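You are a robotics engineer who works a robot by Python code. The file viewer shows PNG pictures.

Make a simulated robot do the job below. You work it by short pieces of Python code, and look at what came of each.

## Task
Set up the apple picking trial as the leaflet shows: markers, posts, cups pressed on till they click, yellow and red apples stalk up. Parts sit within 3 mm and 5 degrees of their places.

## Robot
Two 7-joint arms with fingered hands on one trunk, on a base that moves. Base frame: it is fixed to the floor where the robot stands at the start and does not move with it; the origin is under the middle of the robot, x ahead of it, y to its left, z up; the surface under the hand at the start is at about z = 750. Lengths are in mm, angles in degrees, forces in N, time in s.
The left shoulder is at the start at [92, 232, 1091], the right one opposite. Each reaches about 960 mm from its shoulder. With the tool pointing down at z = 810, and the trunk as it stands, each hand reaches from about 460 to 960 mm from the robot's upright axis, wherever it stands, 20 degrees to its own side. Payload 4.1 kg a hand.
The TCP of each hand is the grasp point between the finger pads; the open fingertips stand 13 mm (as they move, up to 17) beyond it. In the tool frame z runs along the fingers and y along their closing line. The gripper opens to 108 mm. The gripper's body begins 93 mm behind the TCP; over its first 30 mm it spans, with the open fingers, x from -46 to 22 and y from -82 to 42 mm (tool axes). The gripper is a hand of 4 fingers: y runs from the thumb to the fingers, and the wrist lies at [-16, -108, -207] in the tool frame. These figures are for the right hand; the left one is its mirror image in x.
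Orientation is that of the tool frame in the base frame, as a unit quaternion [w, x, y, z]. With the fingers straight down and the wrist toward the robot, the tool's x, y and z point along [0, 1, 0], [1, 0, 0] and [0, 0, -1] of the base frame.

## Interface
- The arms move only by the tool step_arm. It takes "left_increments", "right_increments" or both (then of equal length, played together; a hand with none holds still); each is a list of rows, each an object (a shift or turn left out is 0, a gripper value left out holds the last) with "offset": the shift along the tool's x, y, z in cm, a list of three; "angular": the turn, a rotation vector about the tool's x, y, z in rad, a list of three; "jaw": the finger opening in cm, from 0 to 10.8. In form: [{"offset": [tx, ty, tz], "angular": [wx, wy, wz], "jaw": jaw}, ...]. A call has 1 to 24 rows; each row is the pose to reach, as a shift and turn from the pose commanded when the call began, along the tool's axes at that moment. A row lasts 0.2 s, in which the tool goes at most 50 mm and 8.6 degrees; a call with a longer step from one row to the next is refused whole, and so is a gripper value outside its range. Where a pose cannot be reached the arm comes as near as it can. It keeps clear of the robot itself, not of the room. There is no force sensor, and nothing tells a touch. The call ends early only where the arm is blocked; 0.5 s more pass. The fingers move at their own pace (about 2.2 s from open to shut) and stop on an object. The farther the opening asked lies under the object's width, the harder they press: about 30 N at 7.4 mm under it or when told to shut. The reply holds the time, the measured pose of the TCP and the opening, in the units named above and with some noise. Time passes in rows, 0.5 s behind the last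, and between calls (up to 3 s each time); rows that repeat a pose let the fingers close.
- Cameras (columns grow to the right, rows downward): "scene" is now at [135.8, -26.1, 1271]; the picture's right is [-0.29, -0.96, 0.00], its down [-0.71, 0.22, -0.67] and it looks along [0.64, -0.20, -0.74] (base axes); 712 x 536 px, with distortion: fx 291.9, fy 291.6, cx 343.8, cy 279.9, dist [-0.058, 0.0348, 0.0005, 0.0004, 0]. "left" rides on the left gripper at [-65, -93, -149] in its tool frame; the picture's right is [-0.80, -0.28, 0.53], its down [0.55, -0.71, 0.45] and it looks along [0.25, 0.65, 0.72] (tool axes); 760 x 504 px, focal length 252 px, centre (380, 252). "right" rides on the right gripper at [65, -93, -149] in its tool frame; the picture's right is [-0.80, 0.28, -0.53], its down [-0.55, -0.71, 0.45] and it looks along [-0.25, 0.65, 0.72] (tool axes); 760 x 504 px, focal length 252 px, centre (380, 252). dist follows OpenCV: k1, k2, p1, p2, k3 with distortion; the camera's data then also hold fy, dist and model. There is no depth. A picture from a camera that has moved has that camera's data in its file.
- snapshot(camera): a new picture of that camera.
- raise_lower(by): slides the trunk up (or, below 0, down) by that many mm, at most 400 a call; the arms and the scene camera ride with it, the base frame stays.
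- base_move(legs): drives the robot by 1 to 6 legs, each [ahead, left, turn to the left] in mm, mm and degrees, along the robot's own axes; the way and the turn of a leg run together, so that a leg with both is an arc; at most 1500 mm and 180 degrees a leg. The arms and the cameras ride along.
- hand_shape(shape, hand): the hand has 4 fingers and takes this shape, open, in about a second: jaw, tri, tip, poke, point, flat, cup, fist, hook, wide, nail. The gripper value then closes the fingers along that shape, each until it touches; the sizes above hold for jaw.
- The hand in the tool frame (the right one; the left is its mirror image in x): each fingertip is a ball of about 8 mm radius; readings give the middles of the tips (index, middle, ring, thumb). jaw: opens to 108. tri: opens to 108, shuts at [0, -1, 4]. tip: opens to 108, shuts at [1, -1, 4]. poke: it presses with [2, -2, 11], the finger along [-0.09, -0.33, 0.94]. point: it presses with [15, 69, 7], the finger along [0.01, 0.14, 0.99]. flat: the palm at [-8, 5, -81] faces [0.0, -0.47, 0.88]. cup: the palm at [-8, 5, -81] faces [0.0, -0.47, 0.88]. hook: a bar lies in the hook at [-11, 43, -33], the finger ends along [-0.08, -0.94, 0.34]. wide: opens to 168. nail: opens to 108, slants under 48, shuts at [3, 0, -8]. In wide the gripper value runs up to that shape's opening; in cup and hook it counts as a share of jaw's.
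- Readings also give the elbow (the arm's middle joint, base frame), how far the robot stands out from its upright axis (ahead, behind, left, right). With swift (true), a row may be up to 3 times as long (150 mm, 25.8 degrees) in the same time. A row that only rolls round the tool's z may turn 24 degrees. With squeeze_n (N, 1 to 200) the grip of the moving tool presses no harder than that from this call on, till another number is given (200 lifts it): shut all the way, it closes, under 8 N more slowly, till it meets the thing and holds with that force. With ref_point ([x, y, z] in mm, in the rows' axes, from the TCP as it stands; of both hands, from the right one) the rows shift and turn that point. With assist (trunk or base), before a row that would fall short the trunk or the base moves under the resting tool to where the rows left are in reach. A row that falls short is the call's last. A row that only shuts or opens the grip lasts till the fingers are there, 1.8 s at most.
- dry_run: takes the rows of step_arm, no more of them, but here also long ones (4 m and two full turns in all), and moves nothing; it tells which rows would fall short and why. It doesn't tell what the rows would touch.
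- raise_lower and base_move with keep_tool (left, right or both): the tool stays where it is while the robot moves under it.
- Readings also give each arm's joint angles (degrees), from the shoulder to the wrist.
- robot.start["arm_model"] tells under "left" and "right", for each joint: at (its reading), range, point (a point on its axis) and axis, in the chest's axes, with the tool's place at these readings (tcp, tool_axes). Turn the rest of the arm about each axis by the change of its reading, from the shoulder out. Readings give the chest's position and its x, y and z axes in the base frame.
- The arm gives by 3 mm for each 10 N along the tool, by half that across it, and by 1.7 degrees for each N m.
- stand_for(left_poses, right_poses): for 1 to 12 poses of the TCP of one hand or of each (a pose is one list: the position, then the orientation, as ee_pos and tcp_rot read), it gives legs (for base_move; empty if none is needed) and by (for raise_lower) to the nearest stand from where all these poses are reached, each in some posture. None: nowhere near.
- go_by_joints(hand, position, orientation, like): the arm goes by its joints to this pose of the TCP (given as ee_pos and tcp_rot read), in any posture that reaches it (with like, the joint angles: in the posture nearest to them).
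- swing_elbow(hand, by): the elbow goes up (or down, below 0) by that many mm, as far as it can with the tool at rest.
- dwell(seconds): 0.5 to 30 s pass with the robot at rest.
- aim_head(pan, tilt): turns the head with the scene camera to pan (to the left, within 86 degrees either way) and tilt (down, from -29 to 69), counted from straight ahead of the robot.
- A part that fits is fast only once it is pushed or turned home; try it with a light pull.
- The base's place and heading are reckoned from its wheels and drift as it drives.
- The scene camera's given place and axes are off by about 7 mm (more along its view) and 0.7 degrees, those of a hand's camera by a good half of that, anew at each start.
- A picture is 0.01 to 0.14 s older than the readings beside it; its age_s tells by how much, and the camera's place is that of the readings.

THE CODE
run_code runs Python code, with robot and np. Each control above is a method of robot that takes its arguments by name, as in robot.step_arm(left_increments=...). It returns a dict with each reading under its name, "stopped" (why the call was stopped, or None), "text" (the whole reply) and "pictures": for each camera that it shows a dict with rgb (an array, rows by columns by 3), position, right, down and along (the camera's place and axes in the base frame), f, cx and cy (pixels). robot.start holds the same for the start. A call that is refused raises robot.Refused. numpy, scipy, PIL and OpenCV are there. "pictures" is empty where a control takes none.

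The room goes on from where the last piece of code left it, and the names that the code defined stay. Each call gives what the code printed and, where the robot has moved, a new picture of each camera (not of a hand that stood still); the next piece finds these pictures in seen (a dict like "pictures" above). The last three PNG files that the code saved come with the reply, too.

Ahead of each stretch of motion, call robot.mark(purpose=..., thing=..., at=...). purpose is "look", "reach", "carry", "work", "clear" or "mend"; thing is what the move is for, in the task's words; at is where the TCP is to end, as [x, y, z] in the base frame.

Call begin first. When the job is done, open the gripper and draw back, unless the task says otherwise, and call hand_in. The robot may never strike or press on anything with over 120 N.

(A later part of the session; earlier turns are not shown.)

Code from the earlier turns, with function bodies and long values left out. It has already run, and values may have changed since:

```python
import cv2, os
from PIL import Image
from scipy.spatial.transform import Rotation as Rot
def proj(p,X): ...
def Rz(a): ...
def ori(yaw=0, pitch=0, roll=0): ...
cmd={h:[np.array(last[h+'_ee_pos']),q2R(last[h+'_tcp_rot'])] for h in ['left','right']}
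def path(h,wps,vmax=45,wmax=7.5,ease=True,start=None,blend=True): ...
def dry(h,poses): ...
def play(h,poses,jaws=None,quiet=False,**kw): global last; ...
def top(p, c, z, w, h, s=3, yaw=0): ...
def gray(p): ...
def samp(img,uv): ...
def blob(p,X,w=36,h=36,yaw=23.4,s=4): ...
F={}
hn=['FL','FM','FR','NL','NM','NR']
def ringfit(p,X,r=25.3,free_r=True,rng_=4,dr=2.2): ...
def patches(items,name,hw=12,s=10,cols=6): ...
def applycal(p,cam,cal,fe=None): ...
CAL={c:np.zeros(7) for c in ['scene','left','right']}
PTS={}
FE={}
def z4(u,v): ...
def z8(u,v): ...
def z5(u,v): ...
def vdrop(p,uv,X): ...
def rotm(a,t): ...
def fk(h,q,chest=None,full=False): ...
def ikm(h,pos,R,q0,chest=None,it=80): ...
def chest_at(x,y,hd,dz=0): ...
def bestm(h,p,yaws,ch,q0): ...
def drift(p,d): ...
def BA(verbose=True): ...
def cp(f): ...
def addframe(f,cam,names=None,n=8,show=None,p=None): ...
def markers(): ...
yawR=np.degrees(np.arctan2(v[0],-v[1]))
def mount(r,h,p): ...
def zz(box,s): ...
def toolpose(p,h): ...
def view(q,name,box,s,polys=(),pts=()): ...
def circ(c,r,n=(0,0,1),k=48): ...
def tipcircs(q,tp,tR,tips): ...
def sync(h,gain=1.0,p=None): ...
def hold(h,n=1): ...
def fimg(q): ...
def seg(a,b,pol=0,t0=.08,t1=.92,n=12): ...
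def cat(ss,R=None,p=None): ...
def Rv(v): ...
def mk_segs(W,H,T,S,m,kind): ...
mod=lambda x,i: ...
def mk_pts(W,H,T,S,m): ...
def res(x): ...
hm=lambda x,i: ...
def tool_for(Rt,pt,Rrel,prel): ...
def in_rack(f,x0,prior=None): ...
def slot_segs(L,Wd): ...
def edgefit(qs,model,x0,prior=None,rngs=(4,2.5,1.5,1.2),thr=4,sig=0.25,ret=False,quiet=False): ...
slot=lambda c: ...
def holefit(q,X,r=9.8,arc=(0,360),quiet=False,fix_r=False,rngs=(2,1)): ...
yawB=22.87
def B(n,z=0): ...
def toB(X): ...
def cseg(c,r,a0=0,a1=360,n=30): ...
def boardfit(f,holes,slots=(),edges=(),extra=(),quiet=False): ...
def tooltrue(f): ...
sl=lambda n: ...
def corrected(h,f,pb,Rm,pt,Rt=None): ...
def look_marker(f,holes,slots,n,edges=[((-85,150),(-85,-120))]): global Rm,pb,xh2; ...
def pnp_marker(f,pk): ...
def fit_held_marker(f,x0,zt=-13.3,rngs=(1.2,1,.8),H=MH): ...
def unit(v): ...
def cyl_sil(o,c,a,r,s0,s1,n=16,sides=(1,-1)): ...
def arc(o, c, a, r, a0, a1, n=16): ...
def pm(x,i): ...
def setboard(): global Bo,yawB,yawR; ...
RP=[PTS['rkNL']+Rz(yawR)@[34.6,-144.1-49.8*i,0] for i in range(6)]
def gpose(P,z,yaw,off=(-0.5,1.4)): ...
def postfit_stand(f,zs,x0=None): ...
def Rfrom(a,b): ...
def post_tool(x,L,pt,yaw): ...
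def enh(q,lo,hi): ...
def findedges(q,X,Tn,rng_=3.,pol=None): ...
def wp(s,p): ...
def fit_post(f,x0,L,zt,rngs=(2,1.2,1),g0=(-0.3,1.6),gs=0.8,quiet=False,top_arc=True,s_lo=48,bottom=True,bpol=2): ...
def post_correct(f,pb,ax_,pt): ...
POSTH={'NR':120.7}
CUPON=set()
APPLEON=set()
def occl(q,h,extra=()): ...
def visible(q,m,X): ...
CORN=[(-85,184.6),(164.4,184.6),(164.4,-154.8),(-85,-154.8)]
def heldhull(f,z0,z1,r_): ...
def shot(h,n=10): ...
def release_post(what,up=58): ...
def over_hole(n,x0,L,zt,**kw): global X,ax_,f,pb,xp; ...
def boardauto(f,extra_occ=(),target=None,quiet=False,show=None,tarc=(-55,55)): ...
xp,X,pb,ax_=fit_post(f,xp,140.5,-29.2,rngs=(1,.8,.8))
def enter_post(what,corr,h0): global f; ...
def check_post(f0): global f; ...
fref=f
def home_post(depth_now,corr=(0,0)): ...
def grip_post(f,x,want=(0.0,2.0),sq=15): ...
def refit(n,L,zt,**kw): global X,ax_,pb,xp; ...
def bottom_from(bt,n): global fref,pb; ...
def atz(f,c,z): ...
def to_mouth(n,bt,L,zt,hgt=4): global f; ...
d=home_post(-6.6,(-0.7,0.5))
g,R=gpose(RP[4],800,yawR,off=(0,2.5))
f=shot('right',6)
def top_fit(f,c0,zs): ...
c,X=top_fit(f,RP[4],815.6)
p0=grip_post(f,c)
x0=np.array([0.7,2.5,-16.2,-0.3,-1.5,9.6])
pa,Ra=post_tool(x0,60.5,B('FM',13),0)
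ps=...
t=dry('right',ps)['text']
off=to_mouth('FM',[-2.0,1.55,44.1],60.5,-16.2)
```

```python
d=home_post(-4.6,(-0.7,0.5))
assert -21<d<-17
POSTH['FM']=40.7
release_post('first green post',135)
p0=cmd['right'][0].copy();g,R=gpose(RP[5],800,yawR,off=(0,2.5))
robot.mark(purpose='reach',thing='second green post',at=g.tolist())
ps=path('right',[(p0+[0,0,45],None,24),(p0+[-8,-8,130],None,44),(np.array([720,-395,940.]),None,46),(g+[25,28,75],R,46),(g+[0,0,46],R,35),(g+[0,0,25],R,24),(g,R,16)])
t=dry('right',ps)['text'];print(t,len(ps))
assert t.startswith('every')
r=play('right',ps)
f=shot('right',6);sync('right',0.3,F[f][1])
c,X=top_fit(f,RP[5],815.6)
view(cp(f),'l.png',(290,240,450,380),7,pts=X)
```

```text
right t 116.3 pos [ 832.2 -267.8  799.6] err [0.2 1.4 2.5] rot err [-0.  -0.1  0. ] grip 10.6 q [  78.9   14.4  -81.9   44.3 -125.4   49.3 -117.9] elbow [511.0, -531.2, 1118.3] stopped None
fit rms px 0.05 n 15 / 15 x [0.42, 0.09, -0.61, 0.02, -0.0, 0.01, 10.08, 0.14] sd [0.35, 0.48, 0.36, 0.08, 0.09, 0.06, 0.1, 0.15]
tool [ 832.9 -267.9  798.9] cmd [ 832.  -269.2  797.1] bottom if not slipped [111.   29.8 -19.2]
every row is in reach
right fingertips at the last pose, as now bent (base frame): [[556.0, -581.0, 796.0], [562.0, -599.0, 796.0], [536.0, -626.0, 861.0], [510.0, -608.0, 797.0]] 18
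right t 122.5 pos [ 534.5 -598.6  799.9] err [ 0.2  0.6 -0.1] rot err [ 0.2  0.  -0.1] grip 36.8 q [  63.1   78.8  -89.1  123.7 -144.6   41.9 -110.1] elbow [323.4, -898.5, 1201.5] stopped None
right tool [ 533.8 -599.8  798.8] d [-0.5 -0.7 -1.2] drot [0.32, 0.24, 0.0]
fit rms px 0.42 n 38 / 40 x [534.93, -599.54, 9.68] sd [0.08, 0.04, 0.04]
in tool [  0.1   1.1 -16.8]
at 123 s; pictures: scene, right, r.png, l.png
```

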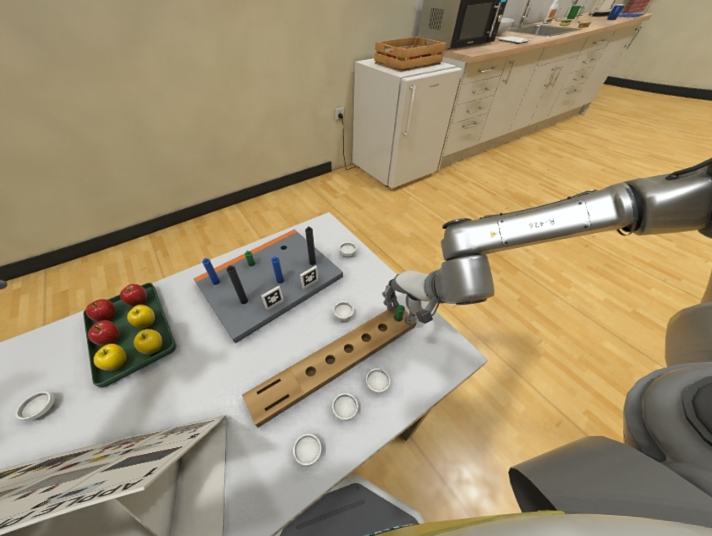

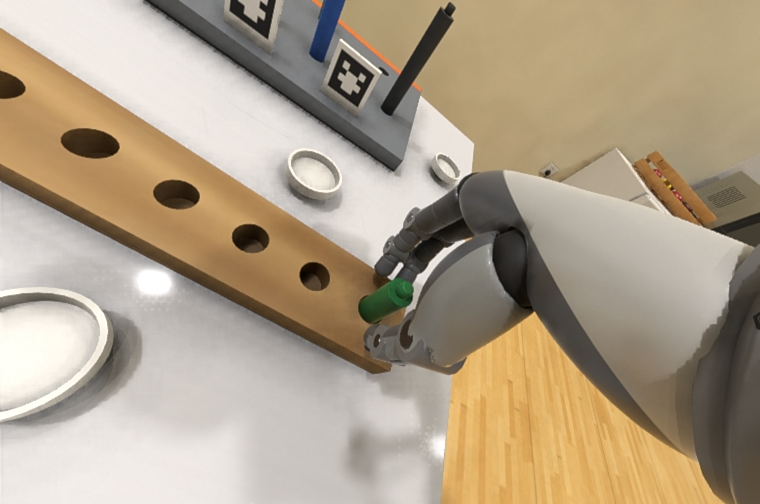

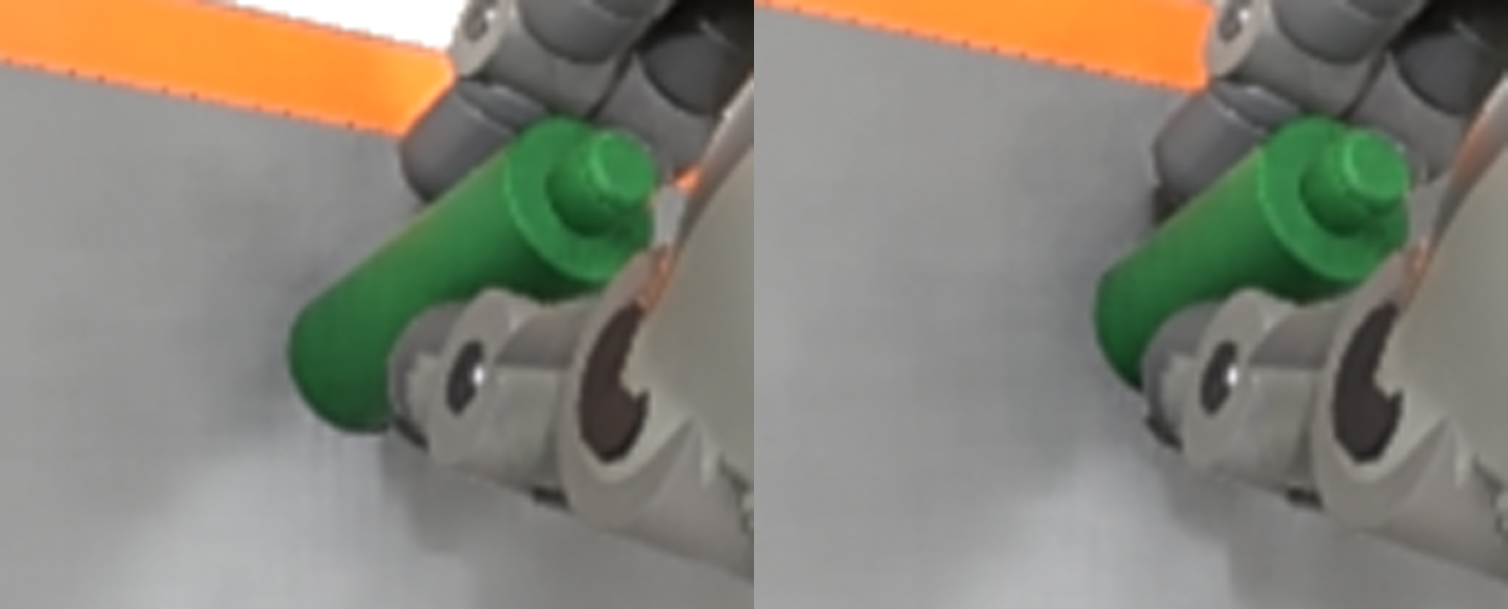

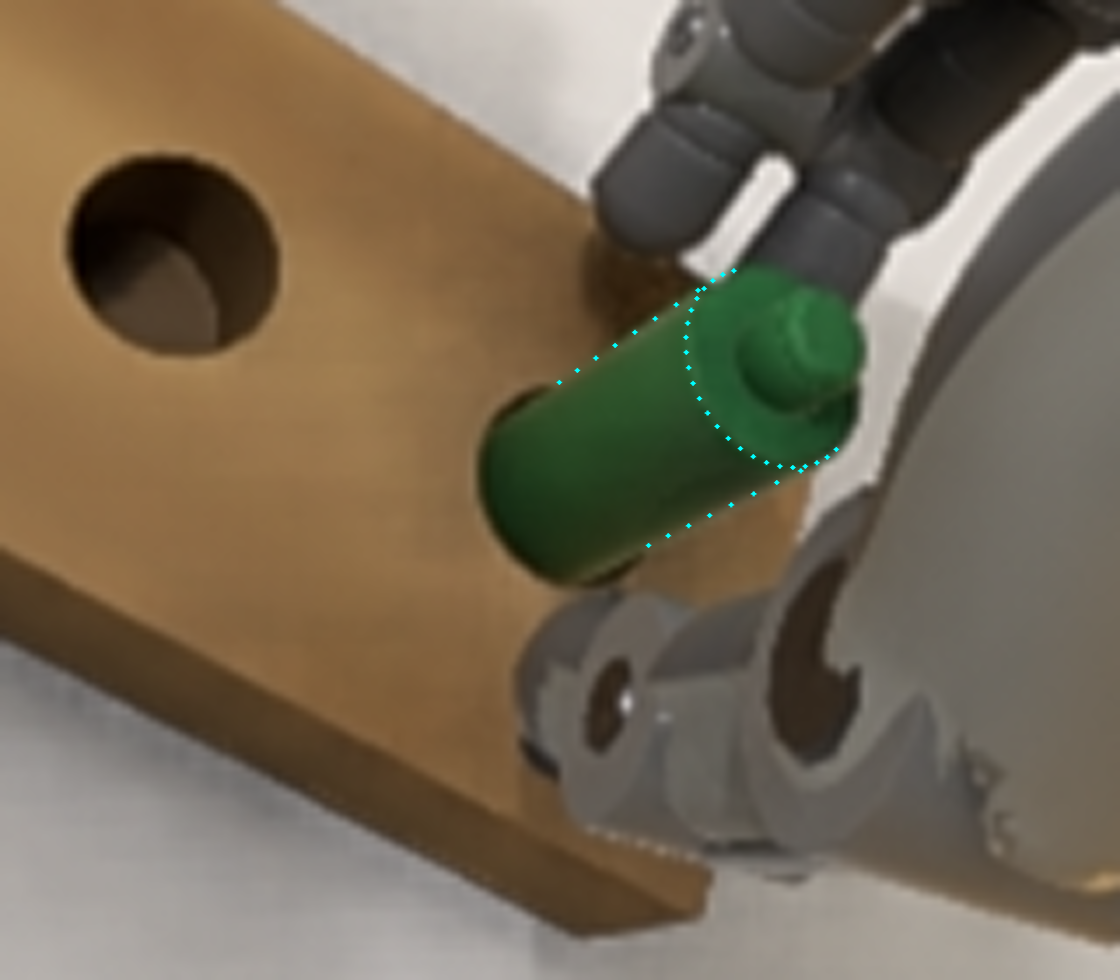

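```python
p0=grip_post(f,c)
x0=np.array([0.7,3.0,-16.3,-1.8,-1.8,9.7])
pa,Ra=post_tool(x0,60.5,B('FR',13),-10)
robot.mark(purpose='carry',thing='second green post',at=pa.tolist())
ps=path('right',[(p0+[0,0,24],None,9),(p0+[5,4,50],None,20),(np.array([700,-495,965.]),ori(5),46),(np.array([820,-412,970.]),Ra,46),(pa+[-8,-6,95],Ra,40),(pa+[0,0,45],None,35),(pa,Ra,20)])
t=dry('right',ps+[(pa-[0,0,35],Ra)])['text'];print(t,len(ps));assert t.startswith('every')
r=play('right',ps)
over_hole('FR',x0,60.5,-16.3,bpol=0,rngs=(3,1.5,1),s_lo=45,gs=1.5)
```

```text
right t 124.4 pos [ 534.6 -598.6  799.8] err [1.3 0.9 0.2] rot err [ 0.   0.1 -0.2] grip 12.0 q [  63.1   78.8  -89.1  123.7 -144.6   41.9 -110.1] elbow [323.4, -898.5, 1201.5] stopped None
[[9.3, 11.7, 3.7], [-8.9, 13.9, 4.5], [-27.0, -7.1, -61.6], [-0.7, -15.4, 2.7]]
every row is in reach
right fingertips at the last pose, as now bent (base frame): [[890.0, -360.0, 793.0], [888.0, -379.0, 793.0], [861.0, -394.0, 857.0], [861.0, -365.0, 793.0]] 19
right t 128.9 pos [ 875.8 -366.   831.8] err [0.6 3.2 0.6] rot err [-0.1 -0.1  0.2] grip 11.5 q [  80.7   21.9  -83.3   43.2 -120.6   51.7 -117.9] elbow [516.9, -579.7, 1144.1] stopped None
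right tool [ 876.7 -367.3  831.4] d [1.5 1.8 0.2] drot [-0.03, 0.04, 0.27]
fit rms px 0.1 n 36 / 36 x [-0.69, -0.15, 0.53, 0.04, -0.01, -0.05, 10.1, 0.2] sd [0.41, 0.39, 0.52, 0.08, 0.09, 0.06, 0.09, 0.14]
fit rms px 0.2 n 63 / 76 x [-0.76, 3.18, -16.53, -0.92, -1.39, 9.98] sd [0.18, 0.28, 0.39, 0.1, 0.14, 0.05]
bottom in tool [-1.73, 1.72, 43.95] on board [112.95, -79.86, 12.93] bottom leans (deg, board x,y) [0.75, 0.48]
offset from hole [2.95, 0.14, 12.93]
at 129 s; pictures: scene, right, r.png
```

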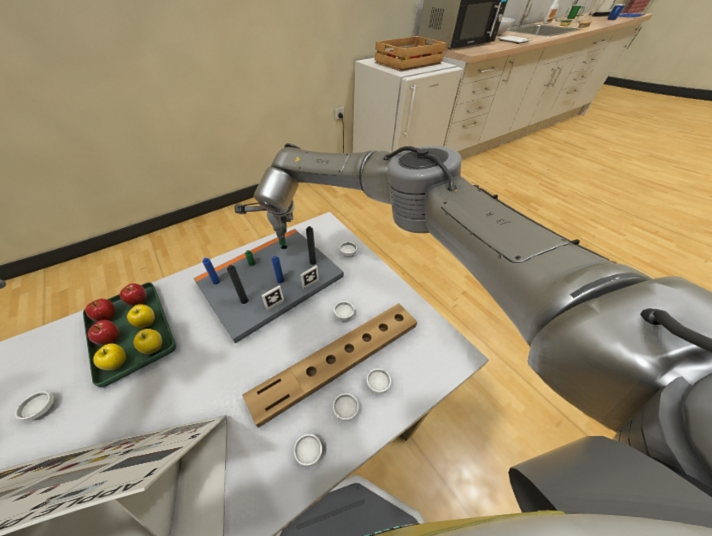

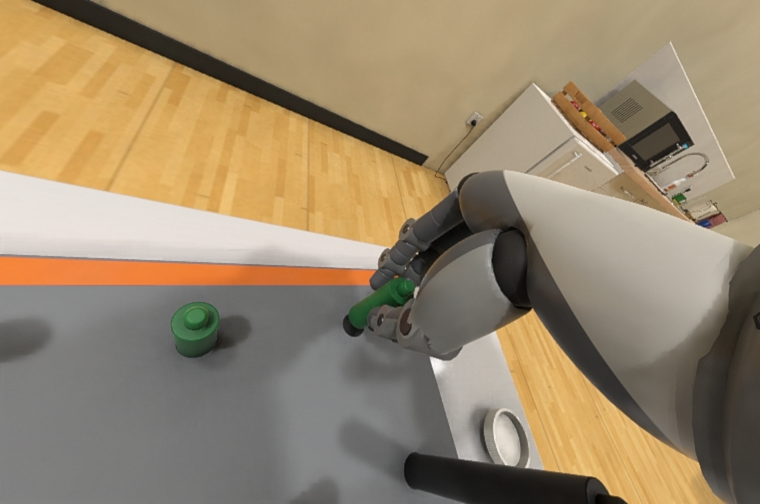

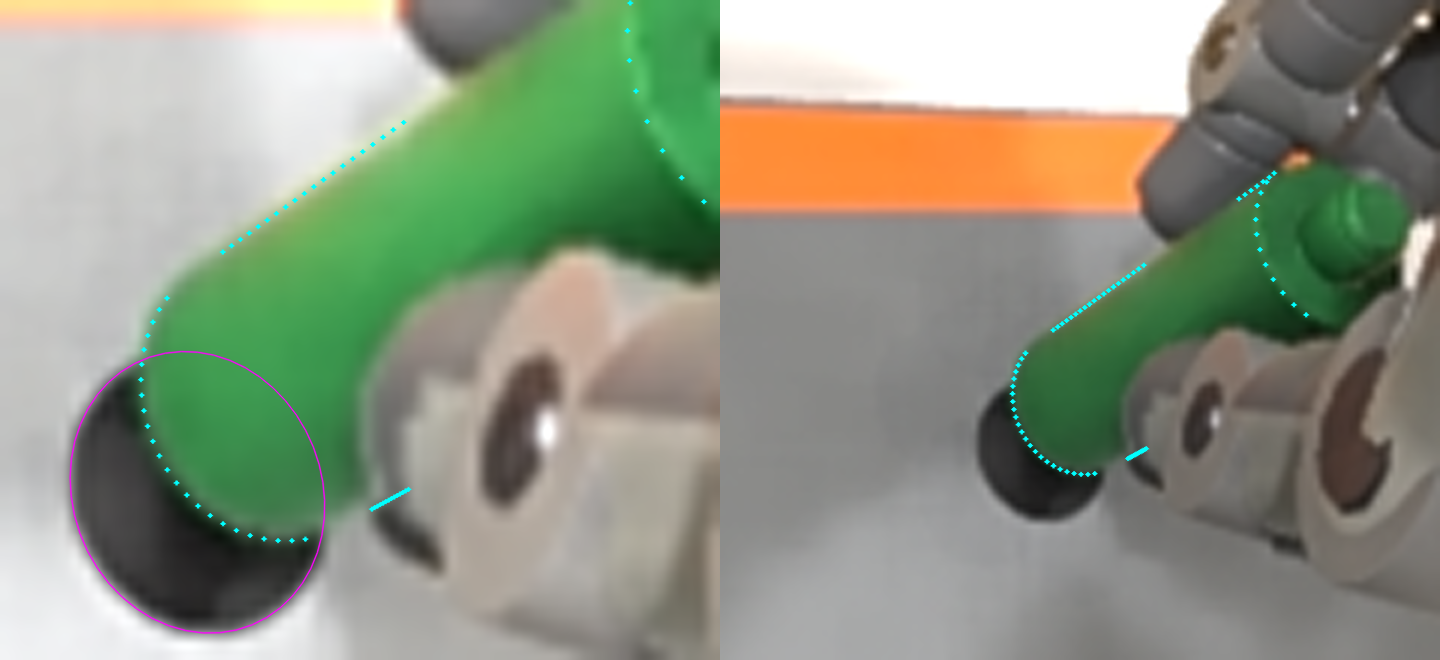

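```python
off=to_mouth('FR',[-1.7,1.75,43.95],60.5,-16.3)
assert np.abs(off[:2]).max()<2.2 and 1.5<off[2]<7
enter_post('second green post',-off[:2],off[2])
```

```text
right t 130.5 pos [ 874.  -368.2  822.9] err [0.8 1.3 0.6] rot err [ 0.1 -0.3  0.1] grip 11.1 q [  80.3   21.6  -83.8   43.  -121.1   51.6 -117.4] elbow [515.2, -572.7, 1142.9] stopped None
right tool [ 874.6 -369.3  822.9] d [1.4 0.2 0.6] drot [0.08, -0.35, 0.17]
fit rms px 0.06 n 35 / 35 x [0.27, -0.82, 0.58, -0.01, -0.01, -0.04, 10.08, 0.15] sd [0.41, 0.38, 0.5, 0.08, 0.09, 0.06, 0.1, 0.14]
offset [-0.55, -0.18, 4.3]
right t 132.0 pos [ 874.3 -368.2  817.5] err [0.4 0.9 4.9] rot err [ 0.1 -0.4  0.1] grip 12.3 q [  79.8   20.7  -83.8   41.5 -121.2   50.8 -117.9] elbow [514.4, -570.7, 1138.5] stopped None
fit rms px 0.11 n 10 / 11 x [0.29, -0.69, 0.75, -0.01, -0.0, -0.03, 10.08, 0.16] sd [0.77, 0.69, 0.84, 0.09, 0.09, 0.07, 0.1, 0.15]
tool [ 874.2 -367.3  817.5] cmd [ 873.9 -369.1  812.6] bottom if not slipped [109.9 -79.   -0.4]
at 132 s; pictures: scene, right, l.png, r.png
```

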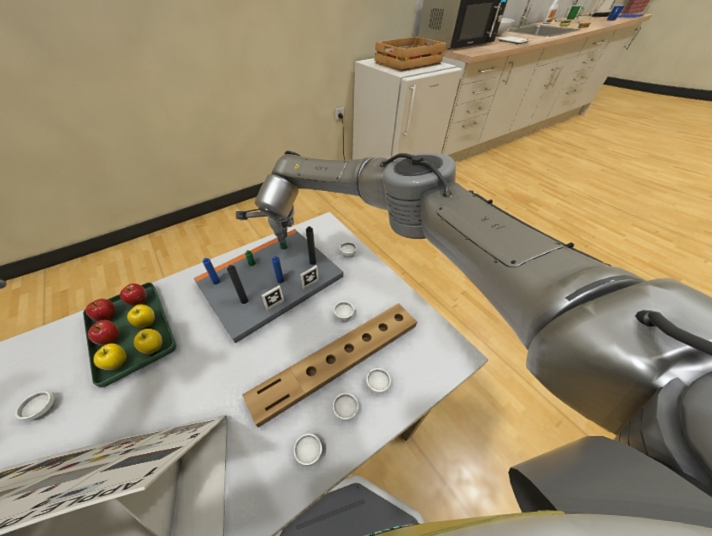

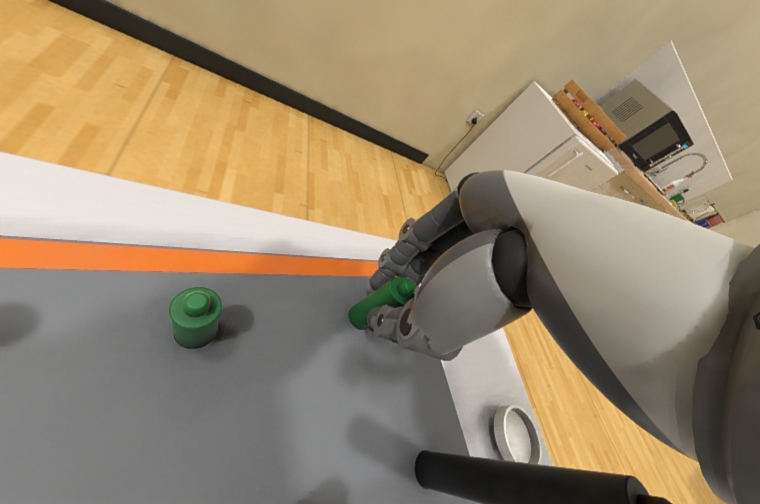

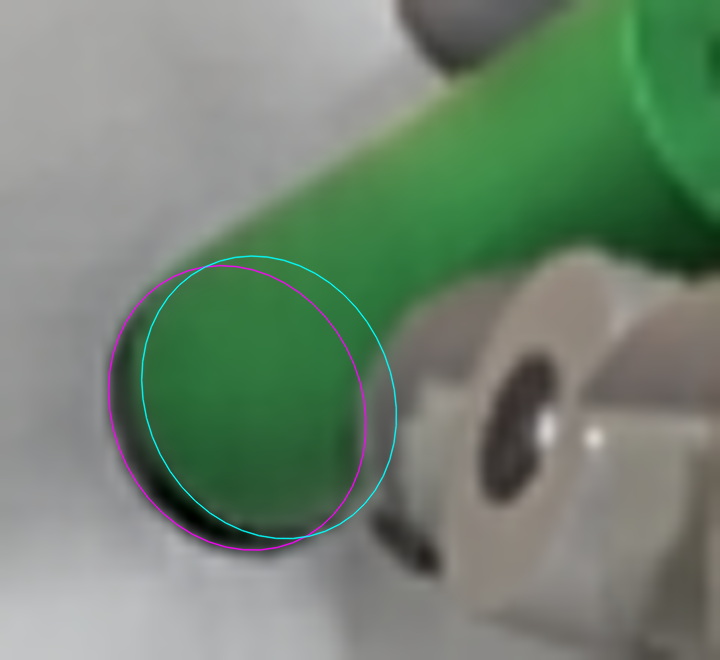

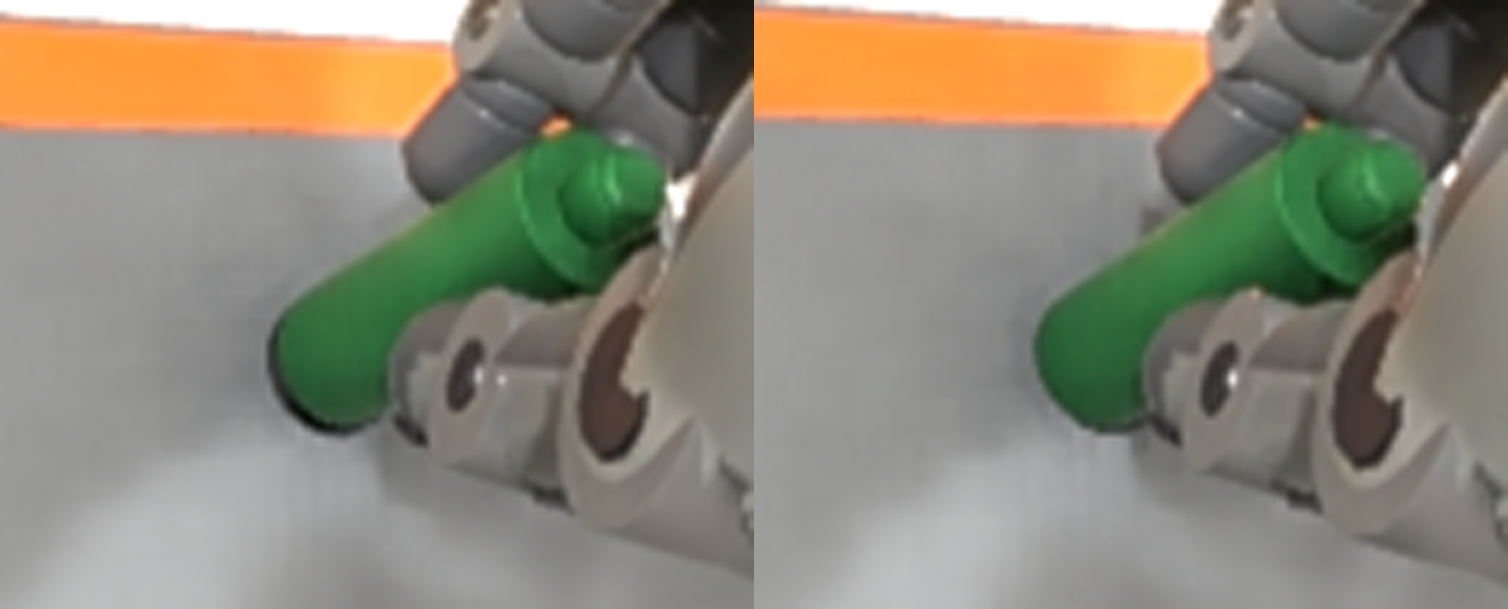

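```python
def fit_green(f,x0,zt,L=60.5,rngs=(1.5,1,.8),a0=-85,a1=85):
    q=cp(f);tp,tR=tooltrue(f);o=q['position']
    def geo(x):
        return tp+tR@x[:3],tR@unit([np.tan(np.radians(x[3])),np.tan(np.radians(x[4])),1])
    def m(x,i):
        c,a=geo(x)
        return cat(cyl_sil(o,c,a,9.85,-zt+14,L-3,n=16,sides=(1,))+[wp(arc(o,c+a*L,a,9.85,a0,a1,30),0),arc(o,c,a,9.9,-60,90,16)])
    x=edgefit([q],m,x0[:5],rngs=rngs,thr=2.5,prior=lambda x:(x[2]-zt)/.4);c,a=geo(x);p=c+a*L
    print('bottom in tool',np.round(tR.T@(p-tp),2).tolist(),'board',np.round(toB(p),2).tolist(),'lean',np.round(np.degrees((Rz(yawB).T@a)[:2]),2).tolist());return x,m(x,0)[0],p,a
fm=fref
q=boardauto(fm,heldhull(fm,-16,45,13),'FR',tarc=(-20,70))
xa,Xa,pa_,aa=fit_green(fm,np.r_[xp[:3],0,-1.4],-16.5,rngs=(1,.8,.8))
xb,Xb,pb_,ab=fit_green(f,xa,-16.8)
a=[view(enh(cp(k),5,160),None,(338,290,388,340),15,[circ(B('FR'),10.1)],XX) for k,XX in ((fm,Xa),(f,Xb))]
Image.fromarray(np.hstack(a)).save('r.png')
```

```text
fit rms px 0.08 n 35 / 35 x [0.07, -1.06, 0.71, 0.03, -0.03, -0.07, 10.11, 0.17] sd [0.41, 0.38, 0.5, 0.08, 0.09, 0.06, 0.1, 0.14]
fit rms px 0.2 n 55 / 62 x [-1.07, 2.44, -16.7, 1.49, -2.65] sd [0.18, 0.27, 0.38, 0.11, 0.13]
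bottom in tool [0.5, -0.36, 43.71] board [109.08, -77.1, 4.4] lean [0.61, 2.67]
fit rms px 0.33 n 55 / 62 x [-1.39, 3.45, -16.96, 0.32, -1.99] sd [0.18, 0.26, 0.38, 0.1, 0.13]
bottom in tool [-1.05, 1.34, 43.51] board [109.86, -78.23, 0.02] lean [0.7, 1.4]
at 132 s; pictures: r.png
```

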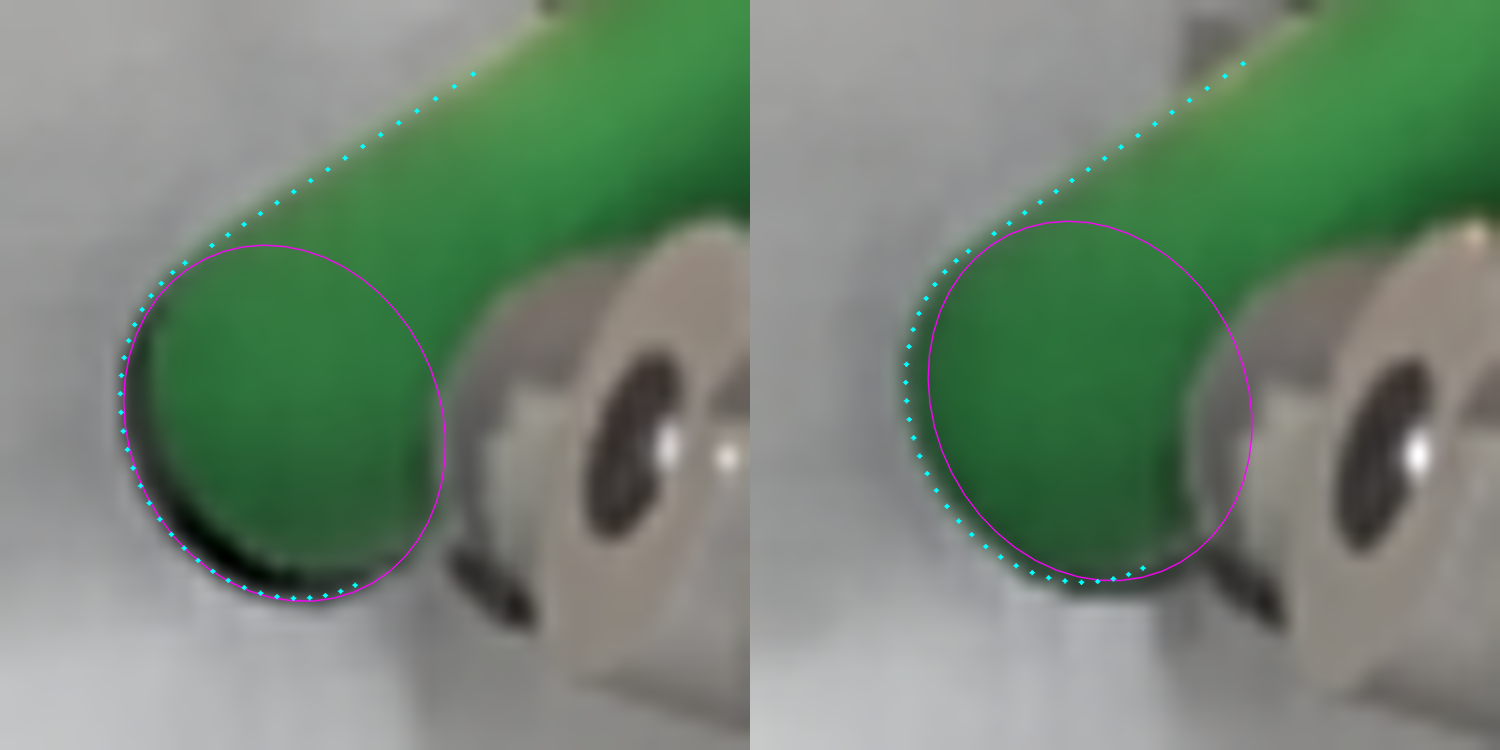

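```python
q=cp('r20');x=edgefit([q],lambda x,i:seg(B((x[0],100)),B((x[1],-150)),n=30),[150,150],rngs=(4,2,1));XOR=x.mean()
def boardauto(f,extra_occ=(),target=None,quiet=False,show=None,tarc=(-55,55)):
    cam,p=F[f];FE.pop(f,None);q=cp(f);m=occl(q,cam,extra_occ);o=q['position'];ez=np.array([0,0,1.])
    hs=[n for n in hn if n not in POSTH and n!=target]
    def feats(r_,b_):
        ss=[cseg(B(n),r_) for n in hs]+[seg(B((XOR,184)),B((XOR,-154)),t0=.03,t1=.97,n=24)]
        C=[B((a+np.sign(a)*b_,b+np.sign(b)*b_)) for a,b in CORN]
        return ss+[seg(C[i],C[(i+1)%4],t0=.03,t1=.97,n=20) for i in range(4)]
    X0,T0,_=cat(feats(10,0));ok=visible(q,m,X0)
    k=30*len(hs)+24;Xe,Te=X0[k:],T0[k:];out=np.cross([0,0,1.],Te);out*=np.sign(((Xe-B((40,15)))*out).sum(1))[:,None]
    uv=proj(q,Xe);t=proj(q,Xe+Te)-uv;t/=np.linalg.norm(t,axis=1)[:,None];dv=proj(q,Xe-[0,0,21])-uv;wd=np.abs(dv[:,0]*t[:,1]-dv[:,1]*t[:,0])
    ok[k:]&=~((((o-Xe)*out).sum(1)>0)&(wd<6))
    feet=list(POSTH)
    for n in feet:
        hh=POSTH.pop(n);ex=list(extra_occ)
        if n in CUPON: ex.append(np.vstack([circ(B(n,hh+5),29,k=16),circ(B(n,hh+23),29,k=16)]))
        if n in APPLEON: ex.append(np.vstack([circ(B(n,hh+z),r_,k=16) for z,r_ in ((20,30),(45,38),(75,28))]))
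        mm=occl(q,cam,ex);POSTH[n]=hh;ok=np.r_[ok,visible(q,mm,arc(o,B(n),ez,10,-70,70,16)[0])]
    ta=lambda r_:[arc(o,B(n),ez,r_,-70,70,16) for n in feet]+([arc(o,B(target),ez,r_,*tarc,24)] if target else [])
    ok=np.r_[ok,np.ones(24 if target else 0,bool)]
    def model(x,i):
        X,Tn,pol=cat(feats(x[6],x[7])+ta(x[6]));R=Rv(x[3:6])
        return ((X-o)@R.T+o+x[:3])[ok],(Tn@R.T)[ok],pol[ok]
    x=edgefit([q],model,np.r_[np.zeros(6),10,0],prior=lambda x:np.r_[x[:3]/1.2,x[3:6]/.1,(x[6]-10.08)/.1,(x[7]-.15)/.15],rngs=(3,2,1),quiet=quiet)
    X=model(x,0)[0]
    if show: view(q,show,(0,0,760,504),2,pts=X)
    R=Rv(x[3:6]);C=np.c_[q['right'],q['down'],q['along']];pos=o-R.T@x[:3];C2=R.T@C
    C0=np.c_[p['right'],p['down'],p['along']];U,_,Vt=np.linalg.svd(C0);C0=U@Vt
    FE[f]=np.r_[C0.T@(pos-p['position']),np.degrees(Rot.from_matrix(C0.T@C2).as_rotvec())]-CAL[cam][:6]
    return cp(f)
boardauto(fm,heldhull(fm,-16,45,13),'FR',tarc=(-20,70))
q=boardauto(f,heldhull(f,-16,45,13),None,show='l.png')
xb,Xb,pb_,ab=fit_green(f,xb,-16.8,a0=-85,a1=10)
a=[view(enh(cp(k),5,160),None,(338,290,388,340),15,[circ(B('FR'),10.1)],XX) for k,XX in ((fm,[]),(f,Xb))]
Image.fromarray(np.hstack(a)).save('r.png')
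```

```text
fit rms px 0.14 n 30 / 30 x [147.25, 147.18] sd [0.14, 0.18]
fit rms px 0.19 n 86 / 87 x [-0.39, -1.74, 0.97, 0.16, -0.09, 0.06, 10.22, 0.28] sd [0.24, 0.25, 0.14, 0.06, 0.07, 0.03, 0.04, 0.07]
fit rms px 0.18 n 61 / 62 x [-1.11, -0.9, 2.19, 0.14, 0.01, 0.05, 10.26, 0.27] sd [0.28, 0.24, 0.13, 0.06, 0.08, 0.03, 0.04, 0.07]
fit rms px 0.64 n 62 / 62 x [-1.03, 3.0, -17.72, -0.47, -2.14] sd [0.17, 0.26, 0.37, 0.11, 0.12]
bottom in tool [-1.52, 0.74, 42.74] board [110.14, -79.21, -0.45] lean [0.11, 0.66]
at 132 s; pictures: l.png, r.png
```

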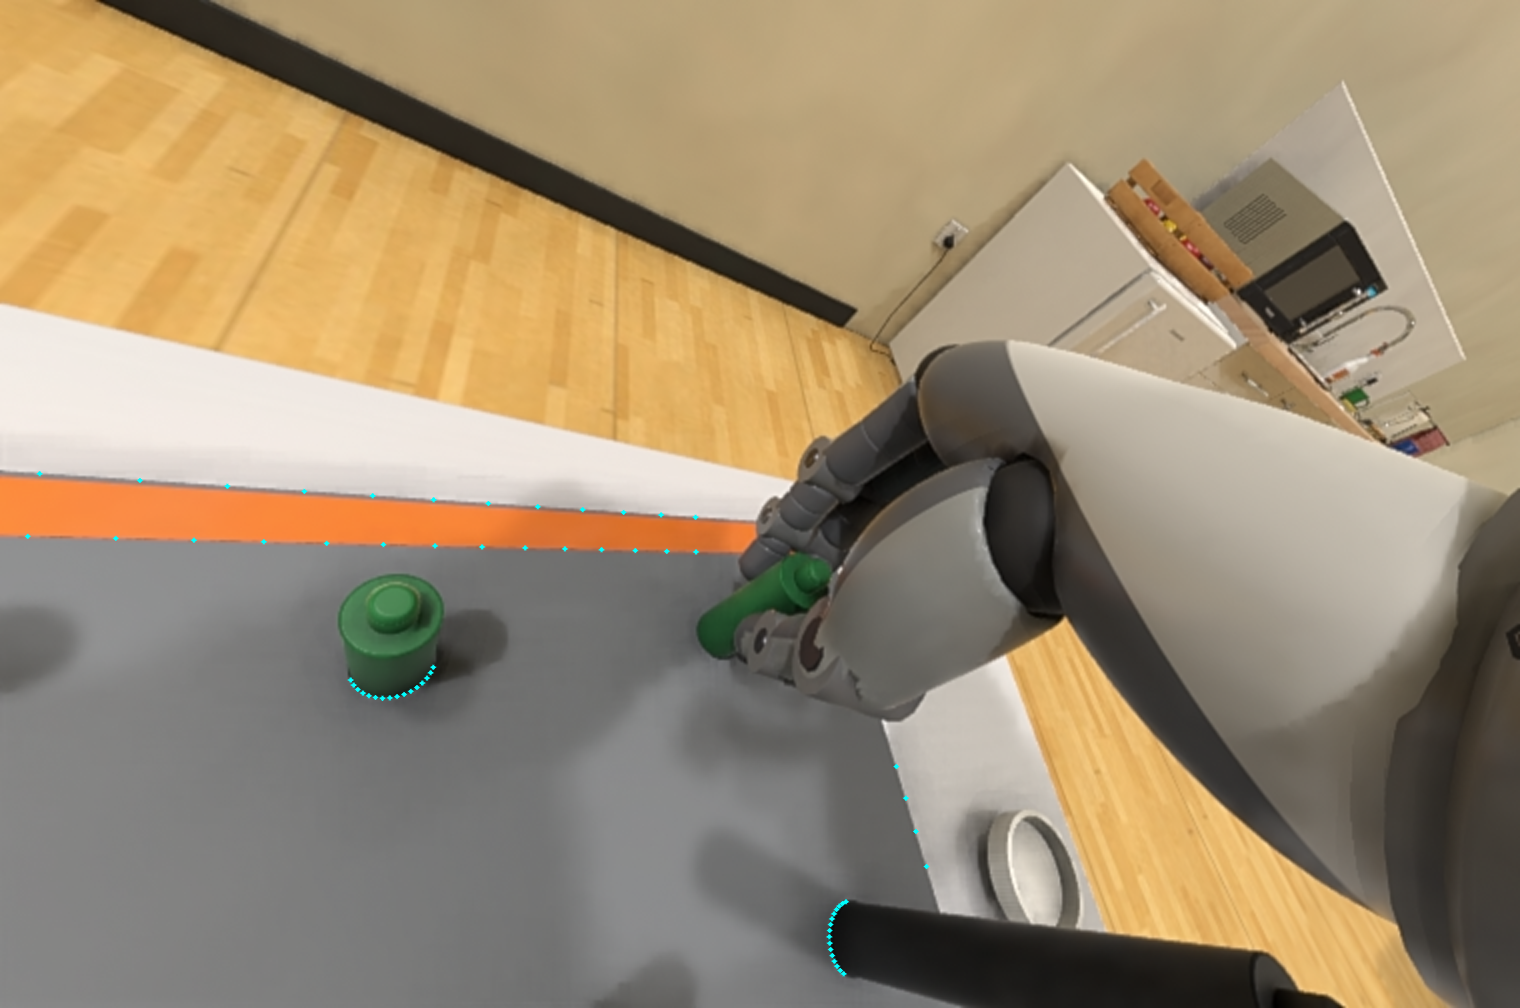

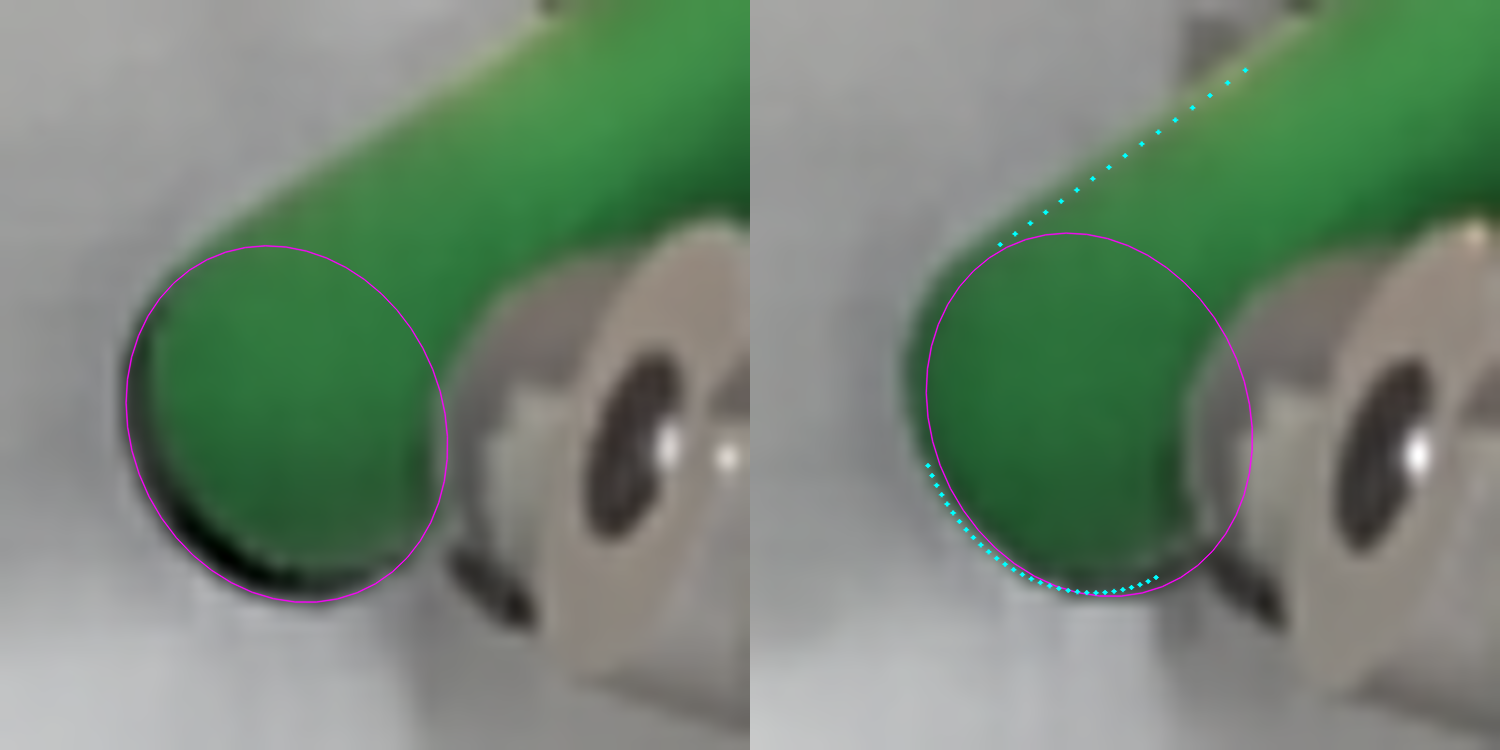

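```python
robot.mark(purpose='mend',thing='second green post into its hole',at=(cmd['right'][0]-[0,0,13]).tolist())
p0=cmd['right'][0].copy();R0=cmd['right'][1];p1=p0+Rz(yawB)@[-0.9,-1.1,0];f0=f
r=play('right',[(p0+[0,0,4],R0),(p1+[0,0,6.5],R0),(p1+[0,0,6],R0),(p1+[0,0,4.5],R0),(p1+[0,0,2.5],R0),(p1,R0)])
check_post(f0)
```

```text
right t 133.7 pos [ 874.2 -367.8  814.1] err [0.7 2.7 1.5] rot err [ 0.1 -0.2  0.1] grip 11.9 q [  79.7   20.8  -84.    41.8 -121.4   50.7 -117.6] elbow [513.5, -574.2, 1135.8] stopped None
fit rms px 0.19 n 59 / 62 x [-1.02, -0.42, 0.87, 0.18, -0.01, 0.11, 10.25, 0.35] sd [0.26, 0.24, 0.12, 0.06, 0.08, 0.03, 0.04, 0.07]
tool [ 875.  -368.7  812.2] cmd [ 873.5 -370.5  812.6] bottom if not slipped [109.6 -81.   -5.4]
at 134 s; pictures: scene, right, r.png
```

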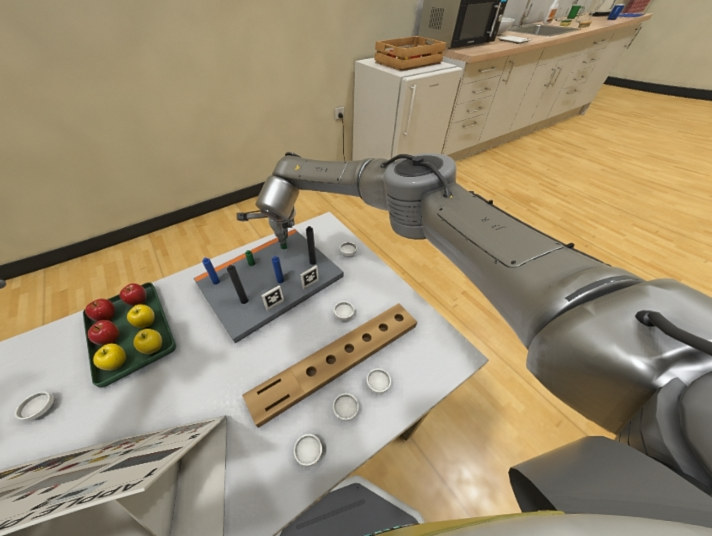

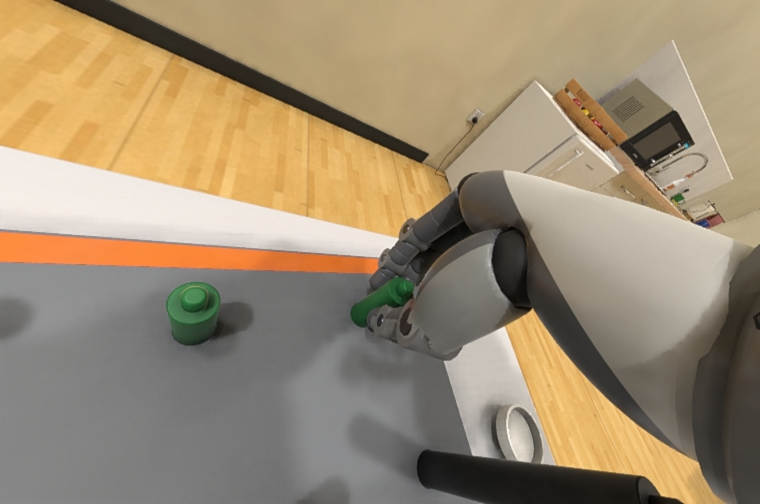

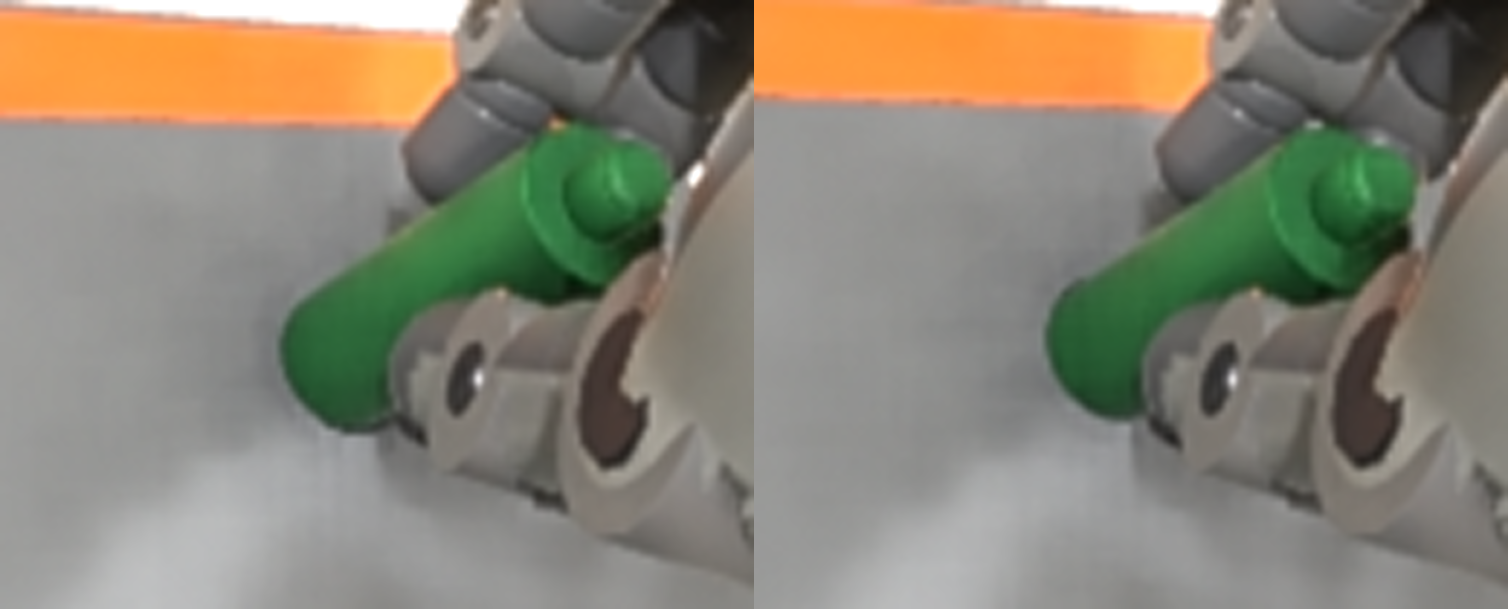

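```python
d=home_post(-5.4,(0,0.3))
POSTH['FR']=40.7
print([ (k,toolpose(F[k][1],'right')[0].round().tolist()) for k in F if k[0]=='r' and int(k[1:])>36])
ims=[]
def crop(q,X,hw,s):
    c=proj(q,X)[0];M=np.array([[1/s,0,c[0]-hw],[0,1/s,c[1]-hw]],np.float32)
    return cv2.warpAffine(q['rgb'],M,(int(2*hw*s),)*2,flags=cv2.INTER_CUBIC|cv2.WARP_INVERSE_MAP)
cand=[]
for k in F:
    if k[0]!='r':continue
    q=cp(k);m=occl(q,'right')
    for i in range(6):
        X=PTS['c%d'%i]-[0,0,8];v=X-q['position'];dd=np.linalg.norm(v)
        if visible(q,m,circ(X,27,k=8)).all(): cand.append((np.degrees(np.arcsin(-v[2]/dd)),dd,k,i))
cand.sort(key=lambda a:a[0]+a[1]*0.04);print([(round(a),round(b),c,d) for a,b,c,d in cand[:8]])
Image.fromarray(np.vstack([np.hstack([crop(cp(k),PTS['c%d'%i]-[0,0,8],30,6) for _,_,k,i in cand[j:j+4]]) for j in (0,4)])).save('l.png')
```

```text
right t 135.2 pos [ 874.4 -368.2  800.5] err [1.  2.  3.5] rot err [ 0.1 -0.4  0.1] grip 11.4 q [  78.7   19.7  -84.2   39.9 -121.7   49.4 -117.8] elbow [511.4, -565.9, 1128.1] stopped None
fit rms px 0.16 n 56 / 59 x [-0.23, -2.26, 0.83, 0.1, -0.02, 0.2, 10.28, 0.23] sd [0.24, 0.21, 0.13, 0.06, 0.08, 0.03, 0.04, 0.08]
tool [ 875.  -368.3  799.1] cmd [ 873.4 -370.2  797. ] bottom if not slipped [109.9 -80.6 -18.6]
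[('r37', [792.0, -169.0, 839.0]), ('r38', [791.0, -169.0, 826.0]), ('r39', [521.0, -552.0, 799.0]), ('r40', [832.0, -269.0, 830.0]), ('r41', [830.0, -269.0, 823.0]), ('r42', [833.0, -269.0, 815.0]), ('r43', [833.0, -268.0, 798.0]), ('r44', [534.0, -600.0, 799.0]), ('r45', [877.0, -367.0, 831.0]), ('r46', [875.0, -369.0, 823.0]), ('r47', [874.0, -368.0, 818.0]), ('r48', [874.0, -369.0, 813.0]), ('r49', [875.0, -370.0, 800.0])]
[(27, 421, 'r15', 1), (28, 427, 'r14', 1), (29, 430, 'r13', 1), (32, 374, 'r33', 1), (30, 435, 'r12', 1), (29, 493, 'r28', 1), (34, 381, 'r32', 1), (30, 498, 'r27', 1)]
at 135 s; pictures: scene, right, r.png, l.png
```

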